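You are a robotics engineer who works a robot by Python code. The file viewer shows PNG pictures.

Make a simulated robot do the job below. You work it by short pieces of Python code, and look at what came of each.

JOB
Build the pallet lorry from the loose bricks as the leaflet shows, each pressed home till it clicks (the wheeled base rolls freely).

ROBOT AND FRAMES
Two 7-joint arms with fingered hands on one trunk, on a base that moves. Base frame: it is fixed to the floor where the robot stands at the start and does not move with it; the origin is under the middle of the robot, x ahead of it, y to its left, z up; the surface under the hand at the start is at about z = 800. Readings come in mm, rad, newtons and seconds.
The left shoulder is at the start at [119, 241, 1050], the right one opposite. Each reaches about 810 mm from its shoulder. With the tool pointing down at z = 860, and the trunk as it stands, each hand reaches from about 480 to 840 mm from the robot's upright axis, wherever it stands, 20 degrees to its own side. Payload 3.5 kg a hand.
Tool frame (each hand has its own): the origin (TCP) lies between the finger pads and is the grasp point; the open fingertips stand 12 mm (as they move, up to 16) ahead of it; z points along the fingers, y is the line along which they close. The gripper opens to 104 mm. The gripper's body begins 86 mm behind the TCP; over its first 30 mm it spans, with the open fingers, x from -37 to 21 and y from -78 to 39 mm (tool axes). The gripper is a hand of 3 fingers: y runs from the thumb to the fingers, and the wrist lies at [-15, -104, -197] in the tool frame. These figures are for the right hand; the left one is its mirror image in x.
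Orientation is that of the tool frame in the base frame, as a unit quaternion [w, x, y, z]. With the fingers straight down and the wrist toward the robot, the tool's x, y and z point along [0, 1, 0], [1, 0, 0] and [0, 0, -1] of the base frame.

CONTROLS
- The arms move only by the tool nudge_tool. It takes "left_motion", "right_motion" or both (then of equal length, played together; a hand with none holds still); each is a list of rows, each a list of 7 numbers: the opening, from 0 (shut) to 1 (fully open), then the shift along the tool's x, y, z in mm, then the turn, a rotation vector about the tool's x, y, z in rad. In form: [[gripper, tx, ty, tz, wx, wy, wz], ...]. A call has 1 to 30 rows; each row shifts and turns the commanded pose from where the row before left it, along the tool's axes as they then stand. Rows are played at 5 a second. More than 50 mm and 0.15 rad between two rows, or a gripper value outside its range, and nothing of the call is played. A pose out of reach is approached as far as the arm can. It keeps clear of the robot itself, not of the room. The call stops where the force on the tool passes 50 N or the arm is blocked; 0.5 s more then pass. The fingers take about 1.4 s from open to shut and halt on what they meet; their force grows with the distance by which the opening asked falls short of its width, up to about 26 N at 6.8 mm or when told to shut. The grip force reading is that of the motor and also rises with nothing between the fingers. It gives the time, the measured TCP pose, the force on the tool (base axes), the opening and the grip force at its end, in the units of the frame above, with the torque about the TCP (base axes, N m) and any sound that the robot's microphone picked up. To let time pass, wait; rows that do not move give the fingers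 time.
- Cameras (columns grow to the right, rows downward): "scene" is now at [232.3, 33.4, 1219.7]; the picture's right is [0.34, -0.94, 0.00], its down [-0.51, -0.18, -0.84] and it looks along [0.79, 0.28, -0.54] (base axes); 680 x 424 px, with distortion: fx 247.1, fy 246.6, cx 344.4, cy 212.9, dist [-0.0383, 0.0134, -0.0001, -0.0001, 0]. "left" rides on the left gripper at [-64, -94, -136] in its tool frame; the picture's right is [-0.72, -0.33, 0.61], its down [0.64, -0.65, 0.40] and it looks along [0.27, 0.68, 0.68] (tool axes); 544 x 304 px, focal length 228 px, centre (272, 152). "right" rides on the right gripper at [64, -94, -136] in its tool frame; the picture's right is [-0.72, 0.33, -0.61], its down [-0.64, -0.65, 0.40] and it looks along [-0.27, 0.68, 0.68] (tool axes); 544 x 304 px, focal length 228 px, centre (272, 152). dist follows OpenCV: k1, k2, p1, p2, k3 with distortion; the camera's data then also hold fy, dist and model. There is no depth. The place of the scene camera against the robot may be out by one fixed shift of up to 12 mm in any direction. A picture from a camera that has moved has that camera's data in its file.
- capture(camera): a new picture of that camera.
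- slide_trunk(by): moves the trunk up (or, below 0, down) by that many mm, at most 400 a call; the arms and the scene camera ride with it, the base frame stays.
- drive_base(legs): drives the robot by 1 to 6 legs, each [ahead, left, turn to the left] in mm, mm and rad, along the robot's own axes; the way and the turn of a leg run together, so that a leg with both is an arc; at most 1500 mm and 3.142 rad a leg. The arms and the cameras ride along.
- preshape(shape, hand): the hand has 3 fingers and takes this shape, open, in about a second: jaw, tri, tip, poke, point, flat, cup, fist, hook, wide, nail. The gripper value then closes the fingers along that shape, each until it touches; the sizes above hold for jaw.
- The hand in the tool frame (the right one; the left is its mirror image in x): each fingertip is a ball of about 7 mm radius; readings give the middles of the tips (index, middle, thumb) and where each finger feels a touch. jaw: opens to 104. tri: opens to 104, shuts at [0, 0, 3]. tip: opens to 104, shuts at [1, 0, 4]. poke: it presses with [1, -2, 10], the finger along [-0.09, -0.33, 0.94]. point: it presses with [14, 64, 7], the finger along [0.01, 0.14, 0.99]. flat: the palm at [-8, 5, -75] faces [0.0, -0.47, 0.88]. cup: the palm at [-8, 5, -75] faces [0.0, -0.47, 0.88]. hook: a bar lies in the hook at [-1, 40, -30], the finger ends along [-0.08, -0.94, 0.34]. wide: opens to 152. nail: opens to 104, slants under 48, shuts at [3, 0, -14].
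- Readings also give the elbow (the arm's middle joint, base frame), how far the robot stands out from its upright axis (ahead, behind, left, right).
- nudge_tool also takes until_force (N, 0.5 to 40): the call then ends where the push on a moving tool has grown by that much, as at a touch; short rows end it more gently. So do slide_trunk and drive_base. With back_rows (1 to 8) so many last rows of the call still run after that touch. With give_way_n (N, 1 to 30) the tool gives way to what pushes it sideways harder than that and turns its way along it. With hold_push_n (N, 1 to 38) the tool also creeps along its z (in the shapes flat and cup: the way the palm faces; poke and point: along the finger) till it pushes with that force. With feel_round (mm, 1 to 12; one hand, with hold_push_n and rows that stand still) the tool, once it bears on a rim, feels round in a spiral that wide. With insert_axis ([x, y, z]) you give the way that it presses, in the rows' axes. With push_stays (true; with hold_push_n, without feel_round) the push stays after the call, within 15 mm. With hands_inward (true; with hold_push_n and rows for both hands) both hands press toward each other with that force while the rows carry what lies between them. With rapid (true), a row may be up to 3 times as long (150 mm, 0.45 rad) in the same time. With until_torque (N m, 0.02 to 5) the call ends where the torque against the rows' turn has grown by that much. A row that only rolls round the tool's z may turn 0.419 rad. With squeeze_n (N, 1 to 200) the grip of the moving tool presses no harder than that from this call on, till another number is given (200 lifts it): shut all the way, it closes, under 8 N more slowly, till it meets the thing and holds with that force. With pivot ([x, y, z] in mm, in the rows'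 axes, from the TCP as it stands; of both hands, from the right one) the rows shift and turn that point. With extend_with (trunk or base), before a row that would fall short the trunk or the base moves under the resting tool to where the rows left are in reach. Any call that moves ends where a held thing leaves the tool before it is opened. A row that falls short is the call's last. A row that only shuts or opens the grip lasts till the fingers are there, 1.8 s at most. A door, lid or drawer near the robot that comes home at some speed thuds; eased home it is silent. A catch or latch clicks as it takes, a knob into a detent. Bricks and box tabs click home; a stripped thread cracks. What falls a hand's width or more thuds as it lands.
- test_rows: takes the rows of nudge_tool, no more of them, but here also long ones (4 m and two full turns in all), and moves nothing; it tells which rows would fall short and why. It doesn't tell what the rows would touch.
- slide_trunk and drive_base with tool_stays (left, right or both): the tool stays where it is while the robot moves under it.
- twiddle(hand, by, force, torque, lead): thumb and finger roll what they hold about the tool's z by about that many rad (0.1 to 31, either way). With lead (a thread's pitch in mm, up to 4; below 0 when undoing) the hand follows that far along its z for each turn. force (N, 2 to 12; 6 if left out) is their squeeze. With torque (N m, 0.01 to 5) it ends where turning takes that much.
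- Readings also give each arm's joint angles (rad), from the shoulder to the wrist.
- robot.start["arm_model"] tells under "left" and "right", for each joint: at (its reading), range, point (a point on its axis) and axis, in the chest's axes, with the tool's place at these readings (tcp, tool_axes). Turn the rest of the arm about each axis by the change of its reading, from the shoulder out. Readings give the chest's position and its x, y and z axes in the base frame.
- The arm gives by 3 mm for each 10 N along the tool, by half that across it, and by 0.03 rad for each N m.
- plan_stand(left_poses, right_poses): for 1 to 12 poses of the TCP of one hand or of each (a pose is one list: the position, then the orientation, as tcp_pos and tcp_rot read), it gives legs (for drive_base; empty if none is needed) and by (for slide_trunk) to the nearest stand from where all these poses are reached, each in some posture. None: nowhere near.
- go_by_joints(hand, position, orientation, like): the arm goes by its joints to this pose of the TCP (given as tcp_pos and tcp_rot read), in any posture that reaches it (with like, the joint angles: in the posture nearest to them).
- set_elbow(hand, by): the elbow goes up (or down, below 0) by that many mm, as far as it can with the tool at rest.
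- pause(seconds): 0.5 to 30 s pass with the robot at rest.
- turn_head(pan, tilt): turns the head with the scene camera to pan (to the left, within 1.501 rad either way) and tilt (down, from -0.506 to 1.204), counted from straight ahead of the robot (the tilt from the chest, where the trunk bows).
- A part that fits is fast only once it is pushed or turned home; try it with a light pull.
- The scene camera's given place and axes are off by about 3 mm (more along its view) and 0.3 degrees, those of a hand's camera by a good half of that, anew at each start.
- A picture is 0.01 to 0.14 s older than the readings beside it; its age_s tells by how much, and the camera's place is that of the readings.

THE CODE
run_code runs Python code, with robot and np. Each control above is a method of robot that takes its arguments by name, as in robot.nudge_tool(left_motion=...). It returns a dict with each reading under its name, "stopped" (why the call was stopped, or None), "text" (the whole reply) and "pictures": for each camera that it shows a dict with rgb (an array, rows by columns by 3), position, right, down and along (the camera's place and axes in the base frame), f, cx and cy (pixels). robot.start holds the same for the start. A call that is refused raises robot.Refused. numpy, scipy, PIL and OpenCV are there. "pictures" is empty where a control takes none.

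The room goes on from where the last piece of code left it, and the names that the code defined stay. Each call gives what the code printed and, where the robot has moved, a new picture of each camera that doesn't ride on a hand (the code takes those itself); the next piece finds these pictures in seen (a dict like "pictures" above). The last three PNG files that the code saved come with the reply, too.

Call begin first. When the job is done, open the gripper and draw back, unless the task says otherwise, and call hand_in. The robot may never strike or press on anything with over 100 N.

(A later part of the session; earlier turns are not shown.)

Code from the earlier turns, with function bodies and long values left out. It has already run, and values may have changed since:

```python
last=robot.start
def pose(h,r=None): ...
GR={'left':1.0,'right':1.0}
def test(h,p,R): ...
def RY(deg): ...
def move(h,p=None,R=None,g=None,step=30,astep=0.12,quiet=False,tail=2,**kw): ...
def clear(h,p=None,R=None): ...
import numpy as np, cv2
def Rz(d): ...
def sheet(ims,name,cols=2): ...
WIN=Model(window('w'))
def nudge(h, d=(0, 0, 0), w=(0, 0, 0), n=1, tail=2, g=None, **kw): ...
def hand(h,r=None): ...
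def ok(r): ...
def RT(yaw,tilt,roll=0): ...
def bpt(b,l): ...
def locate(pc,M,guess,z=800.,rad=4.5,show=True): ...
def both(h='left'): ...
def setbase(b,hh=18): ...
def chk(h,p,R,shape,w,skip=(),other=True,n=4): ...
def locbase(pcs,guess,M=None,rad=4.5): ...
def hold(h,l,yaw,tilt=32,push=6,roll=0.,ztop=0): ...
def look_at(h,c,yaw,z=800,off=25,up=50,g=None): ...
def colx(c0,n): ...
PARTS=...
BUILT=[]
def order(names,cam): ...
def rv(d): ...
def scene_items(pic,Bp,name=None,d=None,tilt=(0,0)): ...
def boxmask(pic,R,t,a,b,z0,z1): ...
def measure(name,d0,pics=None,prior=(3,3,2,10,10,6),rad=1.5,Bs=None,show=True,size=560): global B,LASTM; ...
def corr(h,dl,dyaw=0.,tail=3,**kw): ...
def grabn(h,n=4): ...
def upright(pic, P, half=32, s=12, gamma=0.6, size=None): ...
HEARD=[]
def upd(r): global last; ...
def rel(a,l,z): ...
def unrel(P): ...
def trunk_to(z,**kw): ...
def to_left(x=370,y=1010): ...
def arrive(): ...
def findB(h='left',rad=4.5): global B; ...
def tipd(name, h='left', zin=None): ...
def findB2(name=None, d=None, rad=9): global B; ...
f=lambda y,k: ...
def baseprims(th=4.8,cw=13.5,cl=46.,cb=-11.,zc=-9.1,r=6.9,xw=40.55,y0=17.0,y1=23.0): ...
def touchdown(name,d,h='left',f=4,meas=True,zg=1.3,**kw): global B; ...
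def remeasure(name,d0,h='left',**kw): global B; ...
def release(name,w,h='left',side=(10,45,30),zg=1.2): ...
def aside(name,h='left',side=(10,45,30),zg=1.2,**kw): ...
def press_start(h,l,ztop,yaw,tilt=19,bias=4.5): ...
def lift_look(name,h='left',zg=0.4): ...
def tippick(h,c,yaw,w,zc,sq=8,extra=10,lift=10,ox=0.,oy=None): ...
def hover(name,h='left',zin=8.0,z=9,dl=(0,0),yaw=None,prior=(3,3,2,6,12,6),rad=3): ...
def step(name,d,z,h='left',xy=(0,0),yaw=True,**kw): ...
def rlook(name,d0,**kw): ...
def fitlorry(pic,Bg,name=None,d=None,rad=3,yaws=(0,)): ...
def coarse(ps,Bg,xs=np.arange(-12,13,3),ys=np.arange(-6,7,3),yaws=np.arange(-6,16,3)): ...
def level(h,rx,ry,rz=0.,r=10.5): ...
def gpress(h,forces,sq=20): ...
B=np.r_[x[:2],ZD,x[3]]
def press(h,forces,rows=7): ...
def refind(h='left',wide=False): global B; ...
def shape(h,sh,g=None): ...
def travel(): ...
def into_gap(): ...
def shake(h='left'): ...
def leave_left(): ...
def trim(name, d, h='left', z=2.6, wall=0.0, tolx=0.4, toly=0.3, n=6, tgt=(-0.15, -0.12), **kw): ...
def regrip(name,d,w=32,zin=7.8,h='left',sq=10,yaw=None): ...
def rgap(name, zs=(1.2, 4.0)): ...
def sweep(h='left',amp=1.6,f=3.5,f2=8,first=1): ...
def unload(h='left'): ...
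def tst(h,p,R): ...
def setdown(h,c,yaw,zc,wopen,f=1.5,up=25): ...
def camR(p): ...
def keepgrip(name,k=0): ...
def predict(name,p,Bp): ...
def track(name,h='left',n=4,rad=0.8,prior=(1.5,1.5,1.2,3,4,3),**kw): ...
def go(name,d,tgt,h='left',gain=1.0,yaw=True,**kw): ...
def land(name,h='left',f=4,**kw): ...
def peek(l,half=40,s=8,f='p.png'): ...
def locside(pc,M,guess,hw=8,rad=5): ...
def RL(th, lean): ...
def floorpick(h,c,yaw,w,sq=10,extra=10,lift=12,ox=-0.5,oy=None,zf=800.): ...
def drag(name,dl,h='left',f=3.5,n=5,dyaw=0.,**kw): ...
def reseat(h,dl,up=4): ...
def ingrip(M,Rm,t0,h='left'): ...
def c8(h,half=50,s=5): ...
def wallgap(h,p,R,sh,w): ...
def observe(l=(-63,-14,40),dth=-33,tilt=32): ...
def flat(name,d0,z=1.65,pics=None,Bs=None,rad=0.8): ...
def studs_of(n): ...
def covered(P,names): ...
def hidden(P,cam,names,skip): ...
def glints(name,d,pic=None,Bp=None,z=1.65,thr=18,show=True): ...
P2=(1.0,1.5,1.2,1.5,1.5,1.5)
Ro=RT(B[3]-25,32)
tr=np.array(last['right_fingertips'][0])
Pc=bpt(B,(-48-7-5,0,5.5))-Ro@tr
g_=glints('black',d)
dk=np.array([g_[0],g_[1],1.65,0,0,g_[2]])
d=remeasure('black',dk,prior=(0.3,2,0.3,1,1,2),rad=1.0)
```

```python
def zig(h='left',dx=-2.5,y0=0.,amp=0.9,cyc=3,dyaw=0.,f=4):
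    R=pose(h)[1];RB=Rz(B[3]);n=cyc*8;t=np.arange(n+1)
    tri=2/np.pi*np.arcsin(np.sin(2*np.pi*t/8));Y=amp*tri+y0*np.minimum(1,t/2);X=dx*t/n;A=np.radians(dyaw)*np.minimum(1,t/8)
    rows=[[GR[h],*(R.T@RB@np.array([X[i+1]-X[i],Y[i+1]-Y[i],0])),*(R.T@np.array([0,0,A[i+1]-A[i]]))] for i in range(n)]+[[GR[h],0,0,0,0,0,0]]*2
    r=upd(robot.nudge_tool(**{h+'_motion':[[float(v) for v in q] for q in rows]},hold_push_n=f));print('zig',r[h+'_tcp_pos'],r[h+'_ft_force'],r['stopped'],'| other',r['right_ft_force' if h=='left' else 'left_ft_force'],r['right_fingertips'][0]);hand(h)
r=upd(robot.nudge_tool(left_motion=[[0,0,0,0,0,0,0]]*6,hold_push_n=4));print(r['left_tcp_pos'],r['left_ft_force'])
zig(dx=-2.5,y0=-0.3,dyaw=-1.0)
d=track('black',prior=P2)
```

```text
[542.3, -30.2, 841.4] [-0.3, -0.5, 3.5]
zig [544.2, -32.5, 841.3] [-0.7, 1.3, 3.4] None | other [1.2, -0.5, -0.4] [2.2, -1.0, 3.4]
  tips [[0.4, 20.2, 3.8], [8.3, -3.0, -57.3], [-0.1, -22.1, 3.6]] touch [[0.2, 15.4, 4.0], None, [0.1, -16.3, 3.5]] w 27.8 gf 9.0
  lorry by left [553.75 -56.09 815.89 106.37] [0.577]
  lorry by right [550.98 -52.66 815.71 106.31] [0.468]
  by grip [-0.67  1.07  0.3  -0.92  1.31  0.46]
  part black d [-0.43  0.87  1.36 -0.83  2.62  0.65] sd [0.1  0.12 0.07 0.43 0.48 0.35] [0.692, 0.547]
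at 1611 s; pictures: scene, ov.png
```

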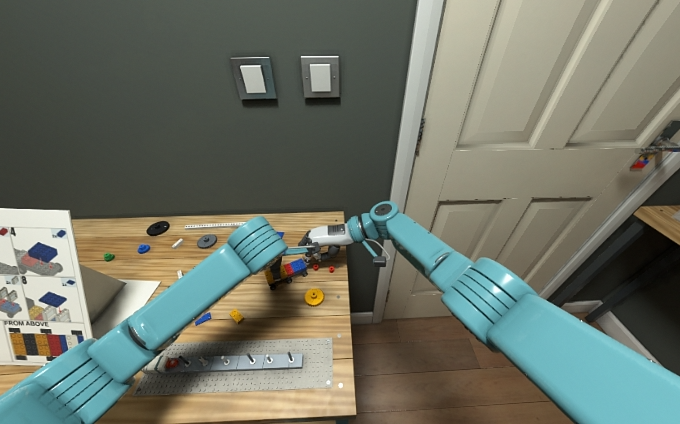

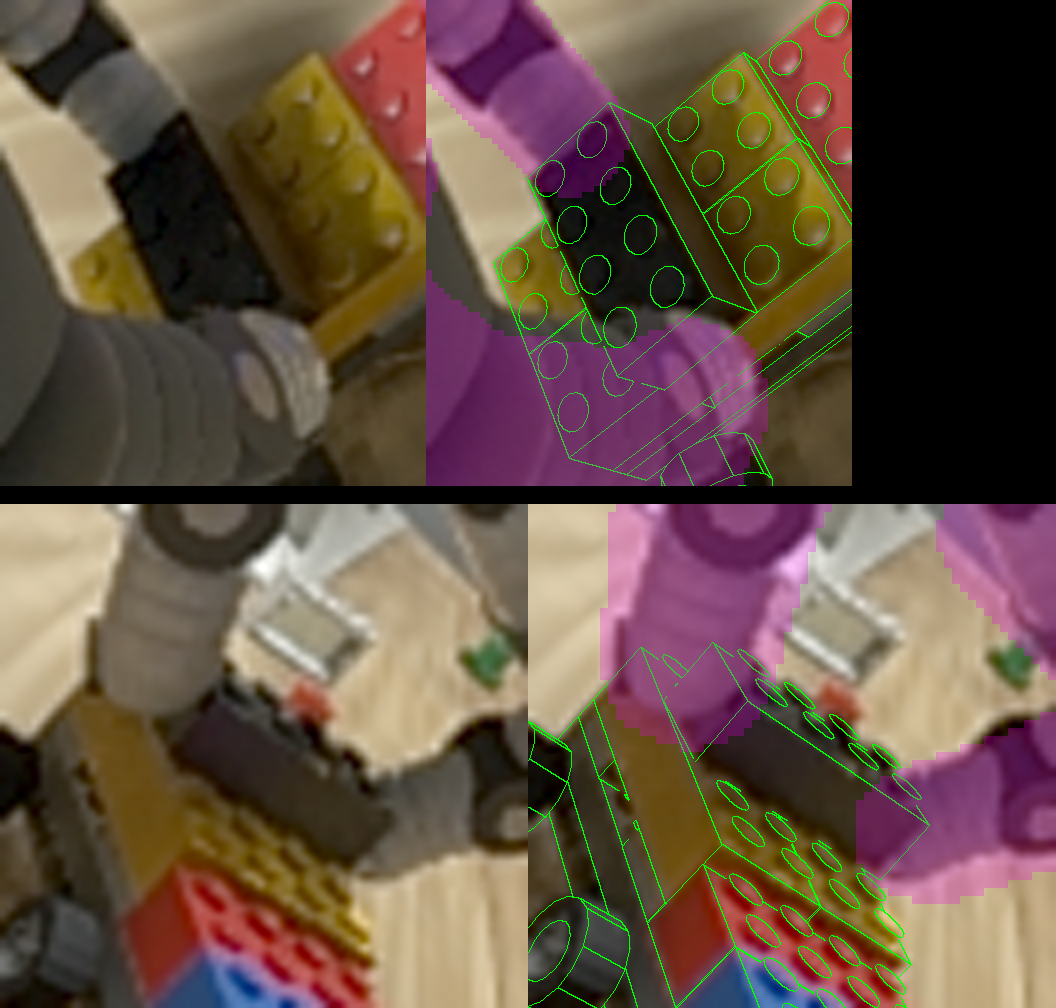

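```python
r=upd(robot.nudge_tool(left_motion=[[0,0,0,0,0,0,0]]*5,hold_push_n=7));print(r['left_tcp_pos'],r['left_ft_force'])
unload();d=release('black',43,zg=1.3);glints('black',d,z=1.4)
```

```text
[543.4, -31.6, 840.6] [-0.2, 2.0, 7.1]
  tips [[0.2, 29.1, 3.9], [9.8, -3.6, -47.1], [0.7, -30.2, 3.4]] touch None w 42.4 gf 0.1
  lorry by left [552.39 -53.64 815.61 106.45] [0.03 0.01 0.07 0.03] [0.558]
  lorry by right [550.25 -51.02 815.79 106.4 ] [0.06 0.17 0.07 0.07] [0.425]
  part black d [-2.02  0.86  1.5   0.92  3.1   1.23] sd [0.05 0.05 0.06 0.26 0.34 0.17] [0.557, 0.474]
  glints: n 8 33 ref med err 0.09 part rms 0.04 -> dx,dy,yaw [-1.72  1.34  1.5 ]
at 1619 s; pictures: scene, ov.png
```

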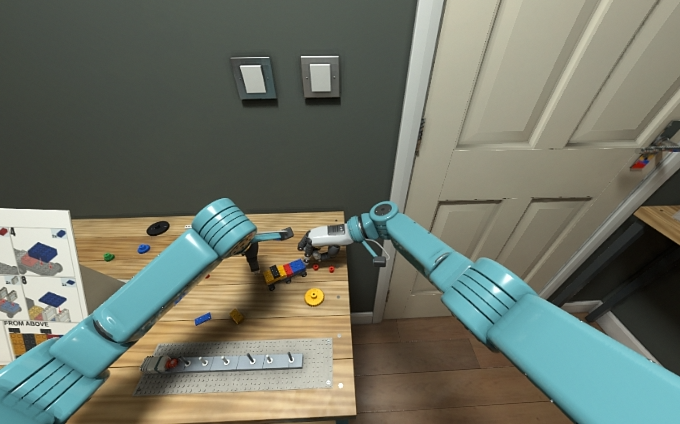

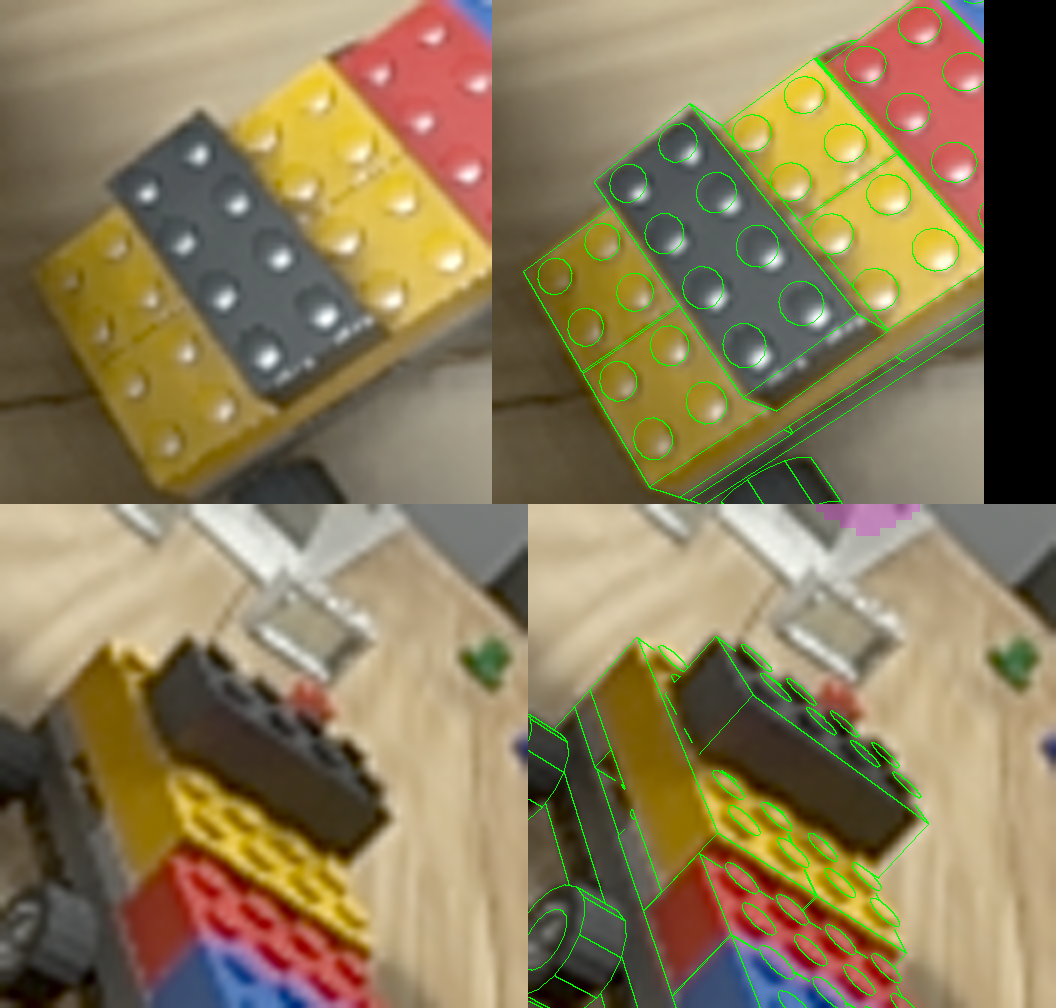

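```python
dk=np.array([-1.8,1.5,1.65,0,0,1.5])
ok(corr('right',(-6,0,3),n=2,tail=0));ok(nudge('right',(0,0,25),n=2,tail=0))
Ro=RT(B[3]-33,32);ok(move('right',bpt(B,(-63,-14,44)),Ro,quiet=True,step=12))
regrip('black',dk,zin=7.0,sq=9)
PL=(1.5,1.5,0.3,0.6,0.6,1.5)
def landed(name,h='left',z=1.55,n=4,**kw):
    k=0 if h=='left' else 1
    pics=[grabn('left',n),grabn('right',n)];d0=predict(name,pics[k],B);Bs=[fitlorry(p,B,name,d0)[0] for p in pics]
    dg=predict(name,pics[k],Bs[k]);v=Rz(B[3]).T@(np.array(pics[k]['position'])-bpt(B,PARTS[name][2]));dg[:3]+=v/v[2]*(z-dg[2])
    hh=PARTS[name][3][2];dg[0]+=hh*np.radians(dg[4]);dg[1]-=hh*np.radians(dg[3]);dg[3:5]=0;print('  by grip (landed)',dg,'lorry',Bs[0],Bs[1])
    d,Bs=measure(name,dg,pics=pics,Bs=Bs,rad=0.6,prior=PL,**kw);B[:2]=Bs[k][:2];B[3]=Bs[k][3];setbase(B);return d
d=remeasure('black',dk,prior=(0.5,2,0.2,0.4,0.4,2),rad=1.0);keepgrip('black')
```

```text
at [544.6, -31.3, 841.7] want [543.41 -32.42 841.15]
shut [542.9, -32.4, 841.1] [-0.3, -0.3, -0.1] None
  tips [[-0.1, 20.6, 4.1], [9.7, -4.7, -52.8], [0.4, -22.3, 3.0]] touch [[-0.2, 15.3, 3.7], None, [0.0, -15.6, 2.9]] w 28.0 gf 8.9
  lorry by left [551.58 -53.94 815.88 106.33] [0.05 0.02 0.08 0.05] [0.522]
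  lorry by right [550.86 -51.33 815.89 106.24] [0.06 0.14 0.09 0.06] [0.438]
  part black d [-1.85  1.14  1.51  0.35  0.47  0.84] sd [0.09 0.1  0.05 0.22 0.3  0.35] [0.7, 0.28]
at 1627 s; pictures: scene, ov.png
```

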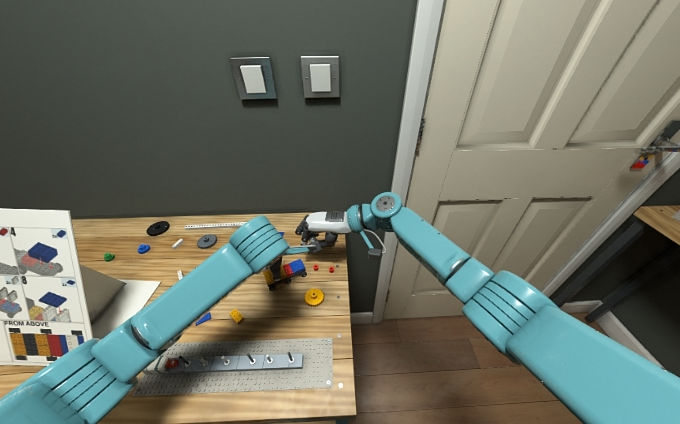

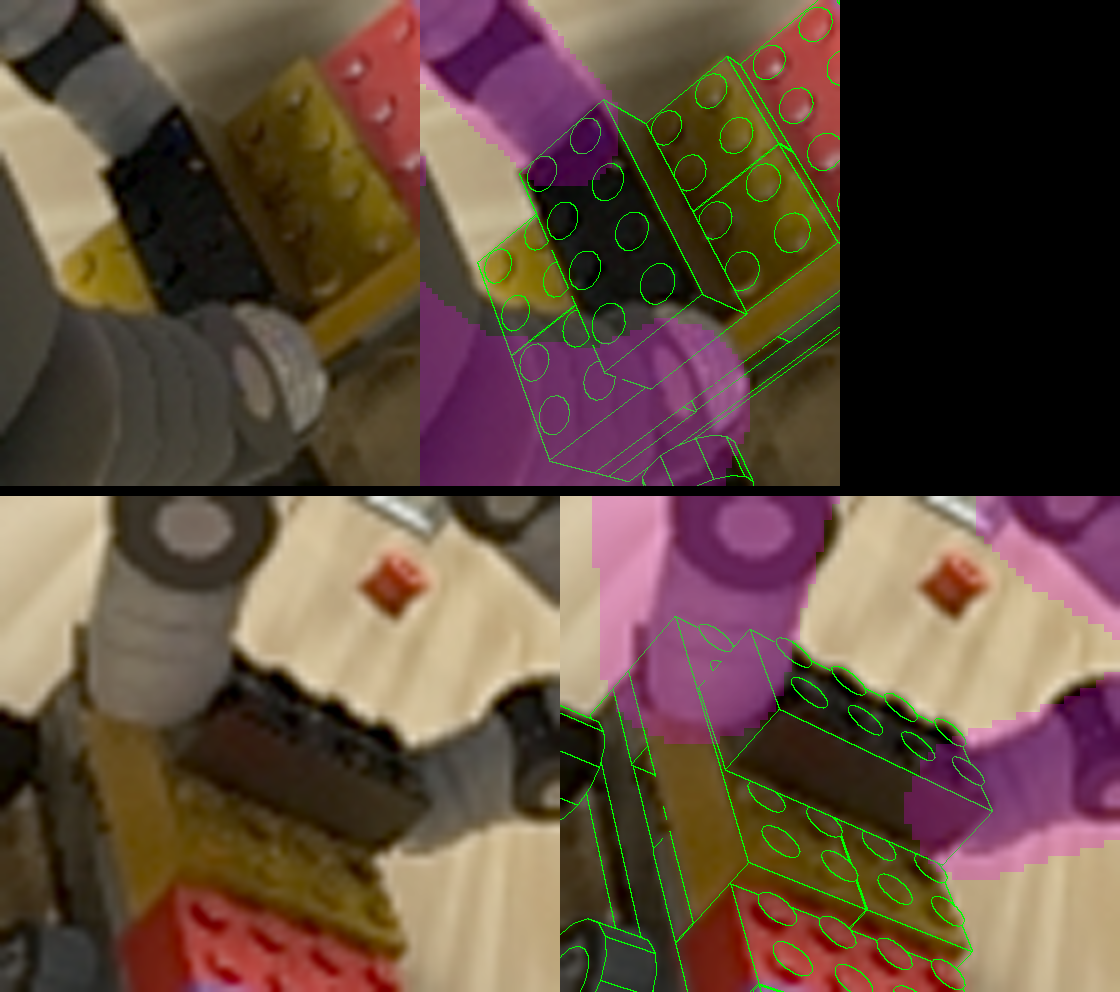

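```python
def hop(name,d,tgt=(0,0,0),h='left',up=1.5,gain=1.0,bias=(0,0),**kw):
    ok(corr(h,(0,0,up),tail=0))
    dy=(tgt[2]-d[5])*0.8 if abs(tgt[2]-d[5])>0.5 else 0.
    ok(corr(h,((tgt[0]-d[0])*gain+bias[0],(tgt[1]-d[1])*gain+bias[1],0),dyaw=dy,n=1,tail=1))
    r=nudge(h,(0,0,-up-2.5),n=8,tail=0,until_force=2.2)
    r=upd(robot.nudge_tool(**{h+'_motion':[[GR[h],0,0,0,0,0,0]]*4},hold_push_n=2.5));print('hop',r[h+'_tcp_pos'],r[h+'_ft_force'])
    return landed(name,h,**kw)
for i in range(4):
    d=hop('black',d,(0,0.2,-0.6),gain=0.9)
    if abs(d[0])<0.3: break
```

```text
hop [543.5, -29.4, 840.2] [0.7, -0.1, 2.0]
  by grip (landed) [-0.25  0.99  1.55  0.    0.   -0.27] lorry [551.63 -53.96 815.81 106.42] [550.73 -51.09 815.85 106.37]
  part black d [-0.02  0.27  1.11 -0.07  0.86 -0.52] sd [0.1  0.1  0.07 0.23 0.38 0.33] [0.705, 0.305]
at 1632 s; pictures: scene, ov.png
```

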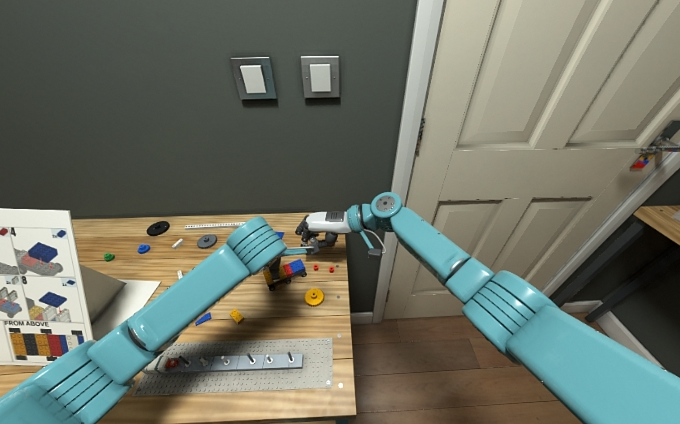

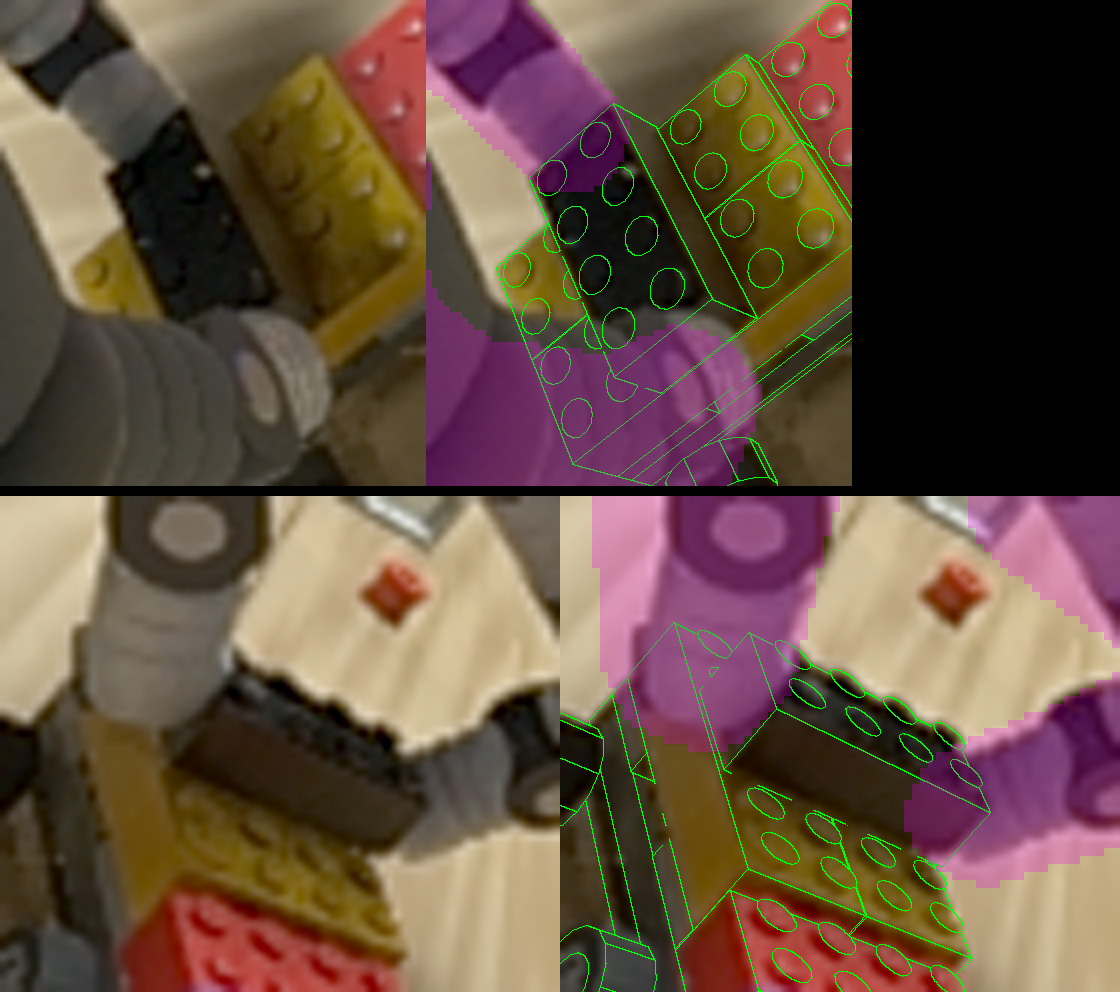

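```python
def ldrag(dl,h='left',f=4,n=5,dyaw=0.):
    r=nudge(h,Rz(B[3])@np.array([dl[0],dl[1],0]),w=(0,0,np.radians(dyaw)),n=n,tail=3,hold_push_n=f);print('drag',r[h+'_tcp_pos'],Rz(B[3]).T@np.array(r.get(h+'_mean force',r[h+'_ft_force'])),r['stopped'])
ldrag((0,-2.0));d=landed('black',z=1.2,show=False)
if abs(d[1])<0.6:
    ldrag((0,1.6),f=6);d=landed('black',z=1.2)
    unload();d=release('black',43,zg=1.2);glints('black',d,z=1.3)
```

```text
drag [545.5, -28.5, 839.5] [0.09 2.05 4.13] None
  by grip (landed) [-0.33 -0.04  1.2   0.    0.   -0.23] lorry [551.59 -52.79 815.7  106.37] [550.98 -51.12 815.79 106.17]
  part black d [-0.07  0.35  1.05  0.19  0.57 -0.15] sd [0.1  0.1  0.06 0.27 0.36 0.36] [0.704, 0.29]
drag [545.3, -28.7, 839.2] [0.03 0.48 5.61] None
  by grip (landed) [-0.55  0.5   1.2   0.    0.   -0.11] lorry [551.58 -52.82 815.87 106.31] [551.05 -51.21 815.68 106.18]
  part black d [-0.04  0.29  1.04  0.03  0.57 -0.14] sd [0.1  0.1  0.06 0.26 0.36 0.37] [0.716, 0.287]
  tips [[0.1, 28.0, 4.6], [9.4, -3.4, -48.0], [0.2, -29.8, 2.8]] touch None w 42.9 gf 0.0
  lorry by left [551.83 -53.23 815.39 106.37] [0.03 0.01 0.06 0.03] [0.533]
  lorry by right [550.77 -50.62 815.81 106.15] [0.05 0.13 0.08 0.05] [0.425]
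  part black d [-0.44  0.14  1.45 -0.23  3.06 -0.26] sd [0.06 0.06 0.05 0.27 0.34 0.2 ] [0.596, 0.398]
  glints: n 8 36 ref med err 0.08 part rms 0.07 -> dx,dy,yaw [-0.02  0.14  0.19]
at 1642 s; pictures: scene, ov.png
```

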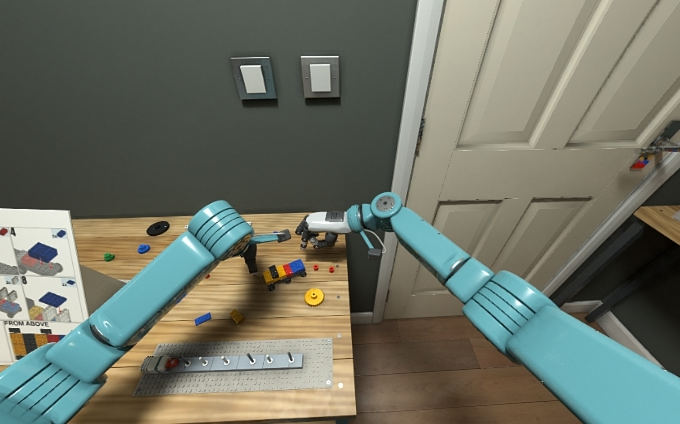

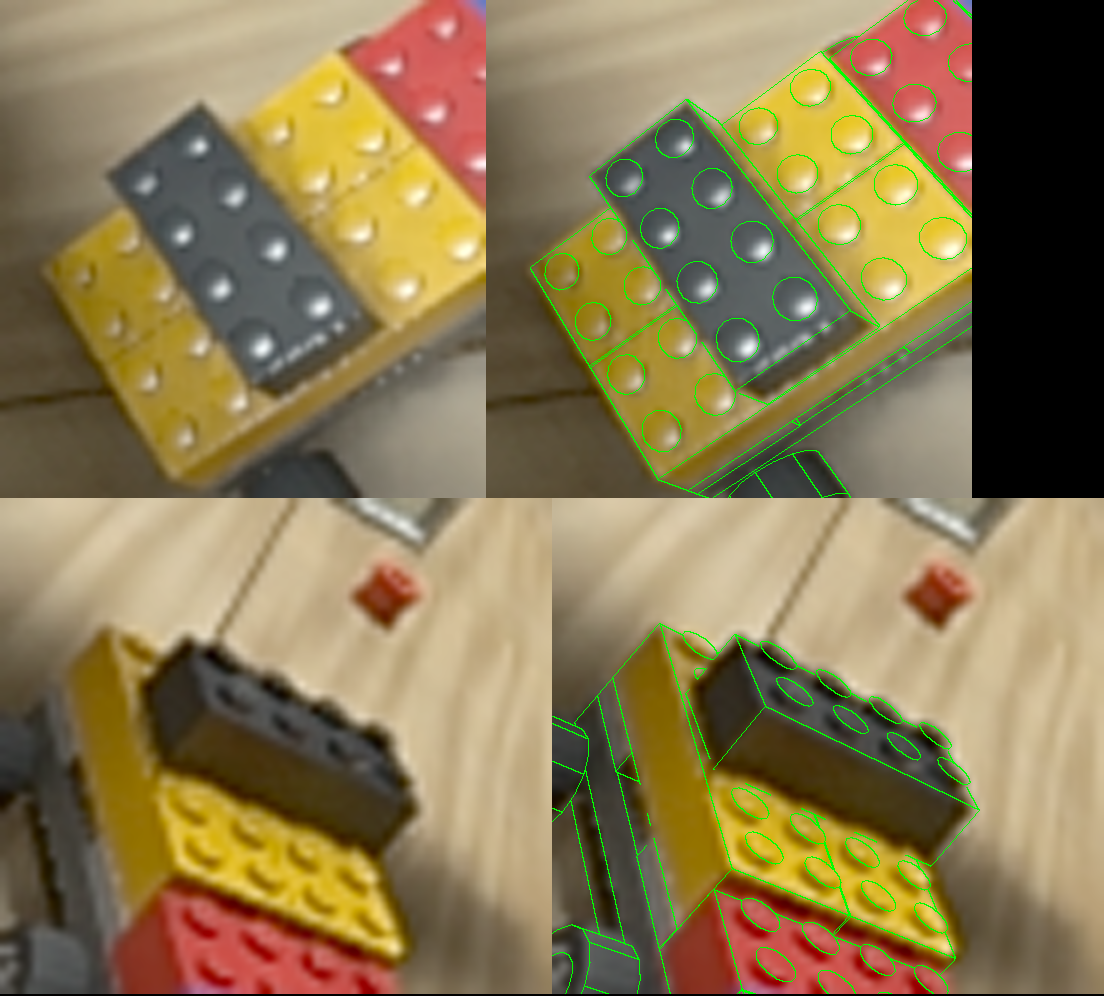

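```python
shape('left','poke');GR['left']=0.
ok(nudge('left',(0,0,0),g=0.,tail=3));hand('left')
press_start('left',(24,1.5),22.4+1.3+1.7,B[3]-90)
peek((24,0,22),35,10,'p0.png')
ck=press('left',[6,13,20,25,29,32],rows=5);print(ck)
peek((24,0,22),35,10)
press('left',[15,6],rows=4)
d=lift_look('black',zg=0.3)
```

```text
tips [[-2.4, -0.4, 2.3], [9.6, -3.1, -46.6], [-6.3, -3.1, -40.9]] touch None w 0.0 gf 0.1
chk left [(62.9, 'ygear'), (71.4, 'otherhand'), (92.6, 'motor'), (93.0, 'bush1')]
touch [539.1, -29.8, 849.1] True
  tips [[-2.4, -0.4, 2.3], [9.6, -3.1, -46.6], [-6.3, -3.1, -40.9]] touch [[-2.9, -0.8, 8.9], None, None] w 0.0 gf 0.1
6 [539.3, -30.1, 850.0] [1.5, 0.8, 5.0] [-3.2, -1.9, 1.5] None
13 [542.3, -28.4, 848.9] [6.9, 2.4, 14.0] [-2.9, -4.8, 0.3] None
20 [543.0, -30.5, 847.4] [5.3, 2.4, 19.5] [-2.9, -4.8, 0.3] None
25 [542.5, -30.8, 847.1] [6.0, 0.8, 25.3] [-2.9, -4.8, 0.3] None
   !!! 1656.7 heard: click
29 [541.4, -30.8, 846.8] [4.7, 2.9, 29.4] [-5.0, -5.0, 0.9] None
True
15 [541.0, -28.4, 847.2] [7.0, 2.0, 14.6] [-3.4, -5.1, 1.0] None
GUARD
  lorry by left [549.15 -55.07 815.74 108.35] [0.03 0.01 0.07 0.03] [0.552]
  lorry by right [548.11 -51.45 815.83 108.26] [0.05 0.12 0.07 0.05] [0.468]
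  part black d [-0.32 -0.24  0.29  0.67  3.23 -0.35] sd [0.06 0.05 0.05 0.23 0.31 0.18] [0.563, 0.436]
at 1662 s; pictures: scene, p0.png, p.png, ov.png
```

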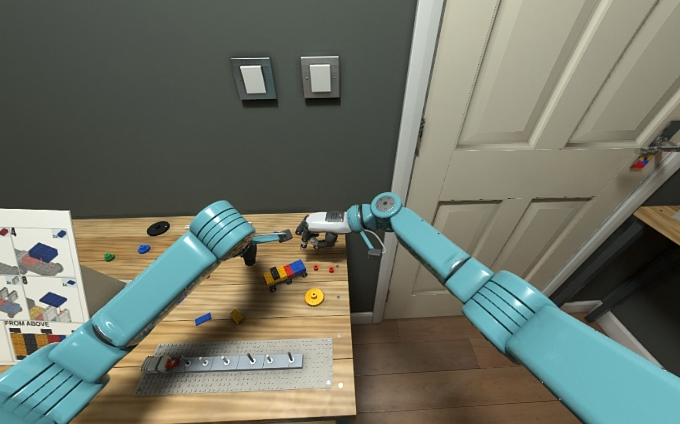

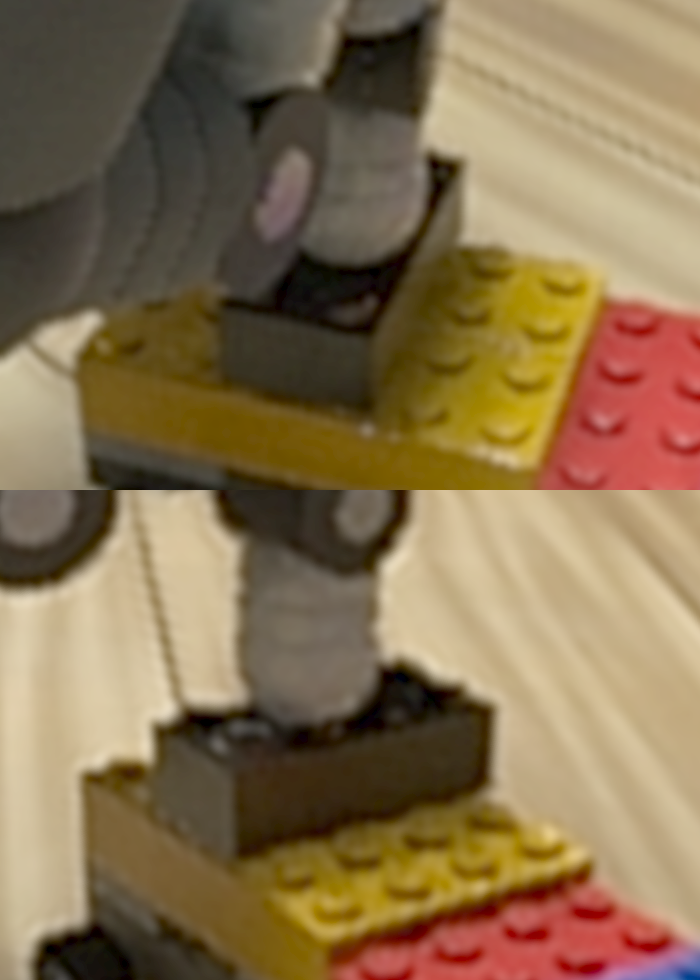

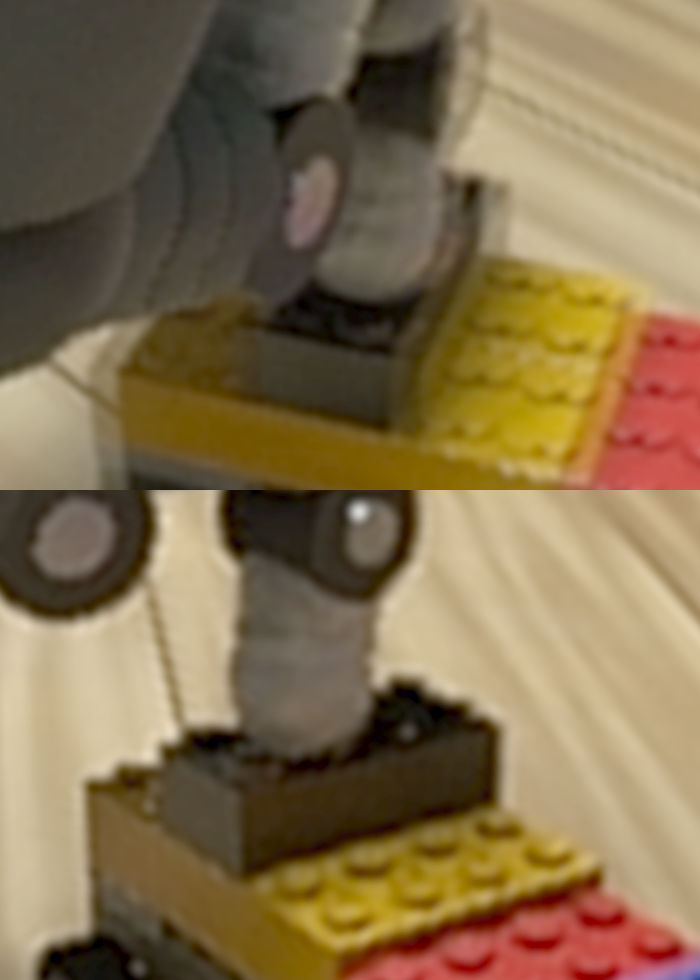

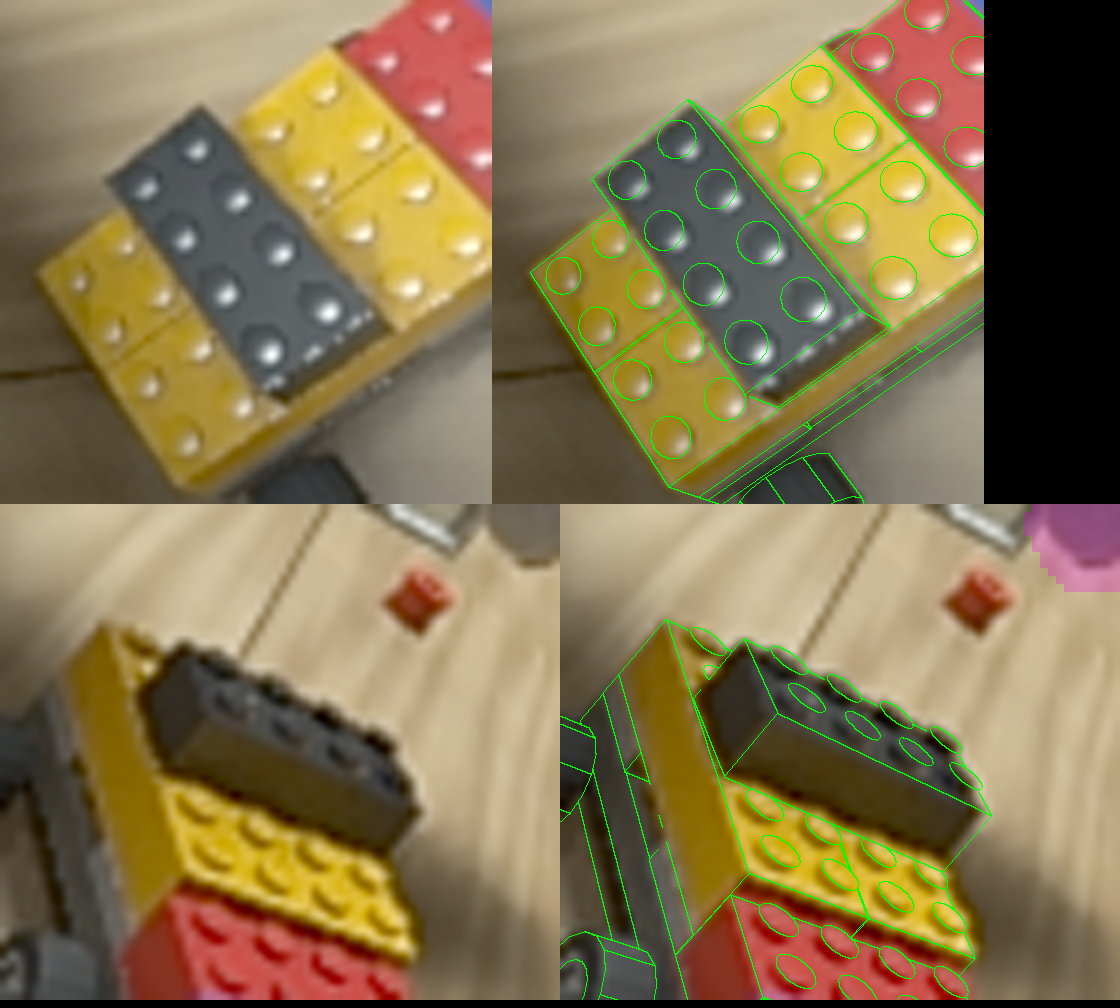

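```python
BUILT.append('black');setbase(B,hh=41)
shape('left','tip');GR['left']=0.
r=upd(robot.nudge_tool(left_motion=[[0]*7]*3,squeeze_n=200));hand('left')
def twin_start(h,l,ztop,yaw,tilt=0):
    R=RT(yaw,tilt);tp=np.array([-0.7,1.3,12.]) if h=='left' else np.array([0.5,0,12.])
    P=bpt(B,(l[0],l[1],ztop+6))-R@tp
    chk(h,P,R,'tip',0,skip=('base','wheels'))
    ok(move(h,P+[0,0,20],R,quiet=True,step=20));ok(move(h,P+[0,0,4],R,quiet=True,step=8,tail=3))
    e=P-pose(h)[0];e[2]=0
    r=nudge(h,np.array([0,0,-14])+e*0.5,n=14,tail=0,until_force=2);print('touch',r[h+'_tcp_pos'],r['stopped'] is not None);hand(h)
def press2(h,forces,rows=5,dz=4.5,lat=0.3):
    z0=last[h+'_tcp_pos'][2]
    for f in forces:
        n0=len(HEARD);r=upd(robot.nudge_tool(**{h+'_motion':[[GR[h],0,0,0,0,0,0]]*rows},hold_push_n=f))
        F=Rz(B[3]).T@np.array(r.get(h+'_mean force',r[h+'_ft_force']));T=r[h+'_fingertips']
        print(f,r[h+'_tcp_pos'],np.round(F,1),T[0],T[2],r.get(h+'_touch'),r['stopped'])
        if len(HEARD)>n0: return True
        if r['stopped'] or r[h+'_tcp_pos'][2]<z0-dz or np.hypot(*F[:2])>max(2.5,lat*f): print('GUARD');return False
    return False
twin_start('left',(24,0),22.4+1.7,B[3]-90)
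peek((24,0,22),35,10,'p0.png')
press2('left',[5,10,15,20,25])
peek((24,0,22),35,10)
press2('left',[12,4],rows=4)
d=lift_look('black',zg=0)
```

```text
tips [[0.6, 54.1, 4.6], [9.6, -3.1, -46.6], [0.1, -17.8, 2.9]] touch None w 61.4 gf 0.1
chk left [(65.7, 'otherhand'), (71.3, 'ygear'), (94.6, 'bush1'), (105.2, 'y24')]
touch [540.3, -32.0, 850.8] True
  tips [[-1.9, 5.1, 3.5], [8.6, -3.9, -57.8], [2.6, 0.0, 1.3]] touch None w 0.0 gf 25.9
5 [541.6, -33.5, 850.0] [-0.1  0.6  4.4] [-1.9, 5.1, 3.5] [2.6, 0.0, 1.3] None None
10 [541.8, -33.9, 849.9] [0.2 2.2 9.3] [-1.9, 5.1, 3.5] [4.6, -0.8, 1.4] None None
15 [541.2, -33.6, 850.3] [-0.1  2.5 13.5] [-1.9, 5.1, 3.5] [4.6, -0.8, 1.4] None None
20 [539.9, -34.2, 850.1] [ 0.   3.5 19.1] [-1.9, 5.1, 3.5] [4.6, -0.8, 1.4] None None
25 [539.8, -34.4, 850.1] [ 0.1  4.1 23.9] [-1.9, 5.1, 3.5] [4.6, -0.8, 1.4] [None, None, [3.2, -0.9, 7.7]] None
12 [540.0, -31.7, 850.5] [-0.   2.4 15.1] [-1.9, 5.1, 3.5] [4.6, -0.8, 1.4] None None
4 [541.2, -32.5, 850.4] [-0.2  0.7  5.6] [-1.9, 5.1, 3.5] [4.6, -0.8, 1.4] None None
  lorry by left [548.21 -52.59 816.12 108.3 ] [0.03 0.01 0.06 0.03] [0.535]
  lorry by right [546.99 -50.18 815.73 108.01] [0.05 0.12 0.07 0.05] [0.429]
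  part black d [-0.13 -0.13  0.25  1.07  2.81  0.27] sd [0.06 0.05 0.05 0.23 0.33 0.19] [0.547, 0.422]
at 1688 s; pictures: scene, p0.png, p.png, ov.png
```

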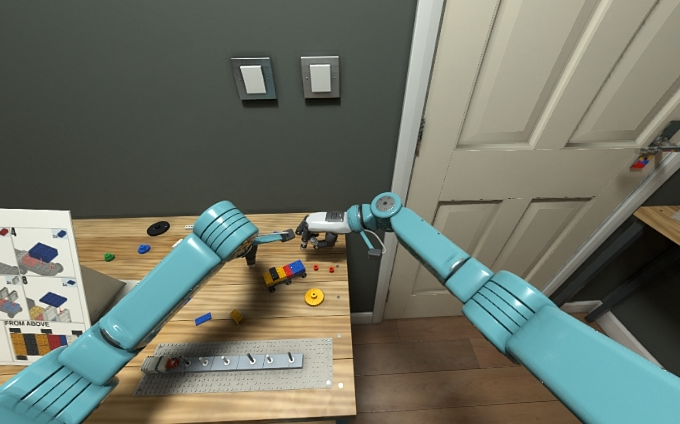

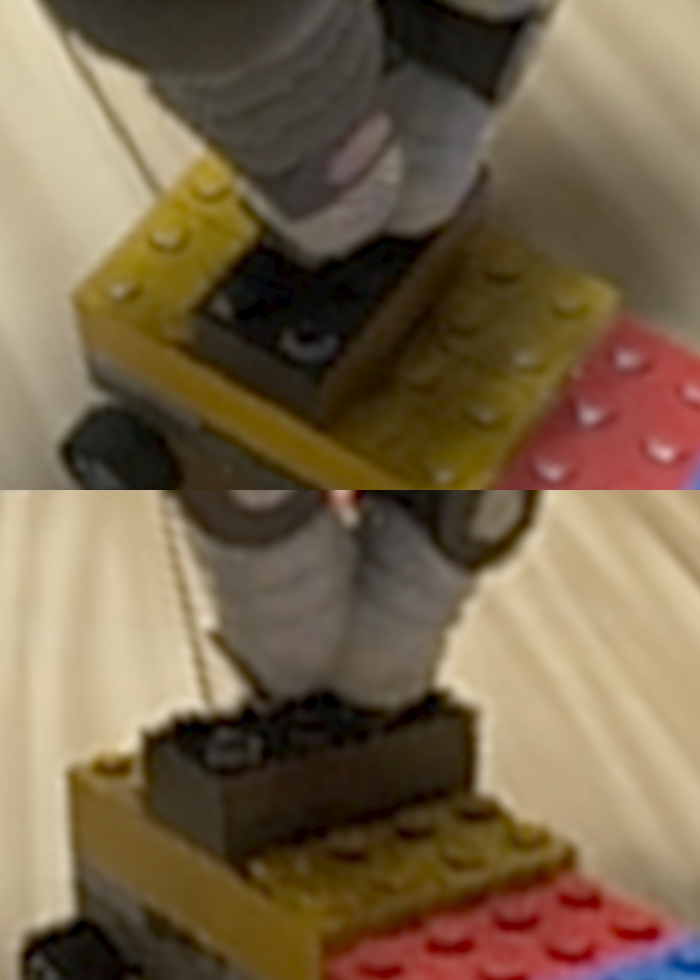

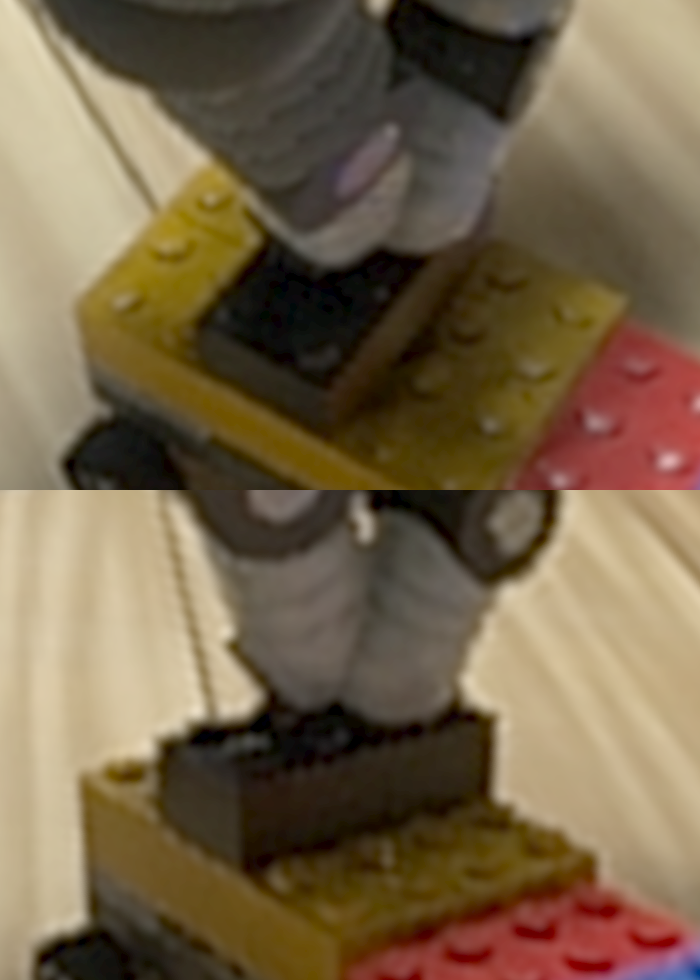

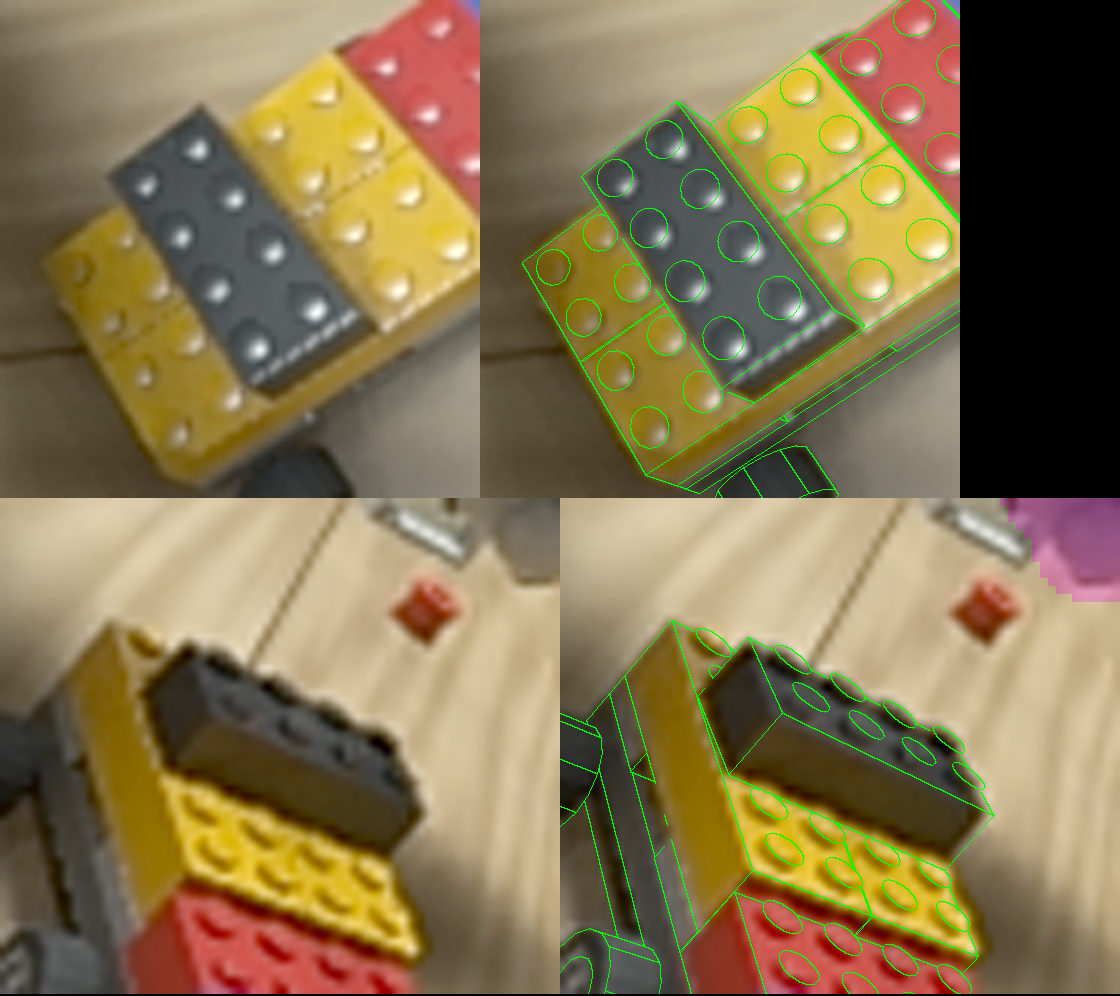

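```python
ok(nudge('left',(0,0,0),g=20/104,tail=4));hand('left')
for c,th in[((545,207),85),((600,208),25),((600,208),100)]:
    for z in(816,870):
        print(c,th,z,end=' ');clear('left',(*c,z),RY(th))
    print(test('left',(*c,816),RY(th))['text'].split('\n')[0][:200])
ok(move('left',(545,90,885),RY(55),quiet=True));clear('left');print(last['left_elbow'])
ok(move('left',(530,175,872),RY(82),quiet=True,step=15,astep=0.08,tail=3));clear('left');print(last['left_elbow'])
pc=grabn('left',3)
w1,o1=locate(pc,WIN,[545,207,-5],rad=6);w2,o2=locate(pc,WIN,[600,208,25],rad=6);sheet([o1,o2,np.clip(pc['rgb'],0,255).astype(np.uint8)],'ov.png',1)
```

```text
tips [[0.0, 16.7, 4.4], [8.1, -3.7, -47.4], [-0.9, -18.2, 3.5]] touch None w 21.6 gf 0.0
(545, 207) 85 816 left (wall,leaflet) {'tcp': (311, 139), 'wrist': (317, 164), 'cam': (239, 190), 'fore': (394, 147), 'elbow': (546, 183)}
(545, 207) 85 870 left (wall,leaflet) {'tcp': (311, 116), 'wrist': (317, 160), 'cam': (239, 173), 'fore': (394, 150), 'elbow': (546, 183)}
every row is in reach
(600, 208) 25 816 left (wall,leaflet) {'tcp': (257, 178), 'wrist': (351, 95), 'cam': (298, 171), 'fore': (416, 112), 'elbow': (546, 183)}
(600, 208) 25 870 left (wall,leaflet) {'tcp': (257, 153), 'wrist': (351, 98), 'cam': (298, 159), 'fore': (416, 120), 'elbow': (546, 183)}
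every row is in reach
(600, 208) 100 816 left (wall,leaflet) {'tcp': (257, 178), 'wrist': (236, 176), 'cam': (165, 218), 'fore': (339, 133), 'elbow': (546, 183)}
(600, 208) 100 870 left (wall,leaflet) {'tcp': (257, 153), 'wrist': (236, 167), 'cam': (165, 196), 'fore': (339, 131), 'elbow': (546, 183)}
every row is in reach
left (wall,leaflet) {'tcp': (290, 208), 'wrist': (347, 261), 'cam': (272, 290), 'fore': (401, 201), 'elbow': (508, 173)}
[354.7, 265.1, 1065.2]
left (wall,leaflet) {'tcp': (320, 131), 'wrist': (334, 193), 'cam': (255, 198), 'fore': (398, 149), 'elbow': (528, 200)}
[341.8, 307.7, 1094.0]
loc [537.   202.32   0.22] [0.18 0.16 0.94] [0.801]
loc [591.97 207.63  23.3 ] [0.14 0.1  0.49] [0.629]
at 1694 s; pictures: scene, ov.png
```

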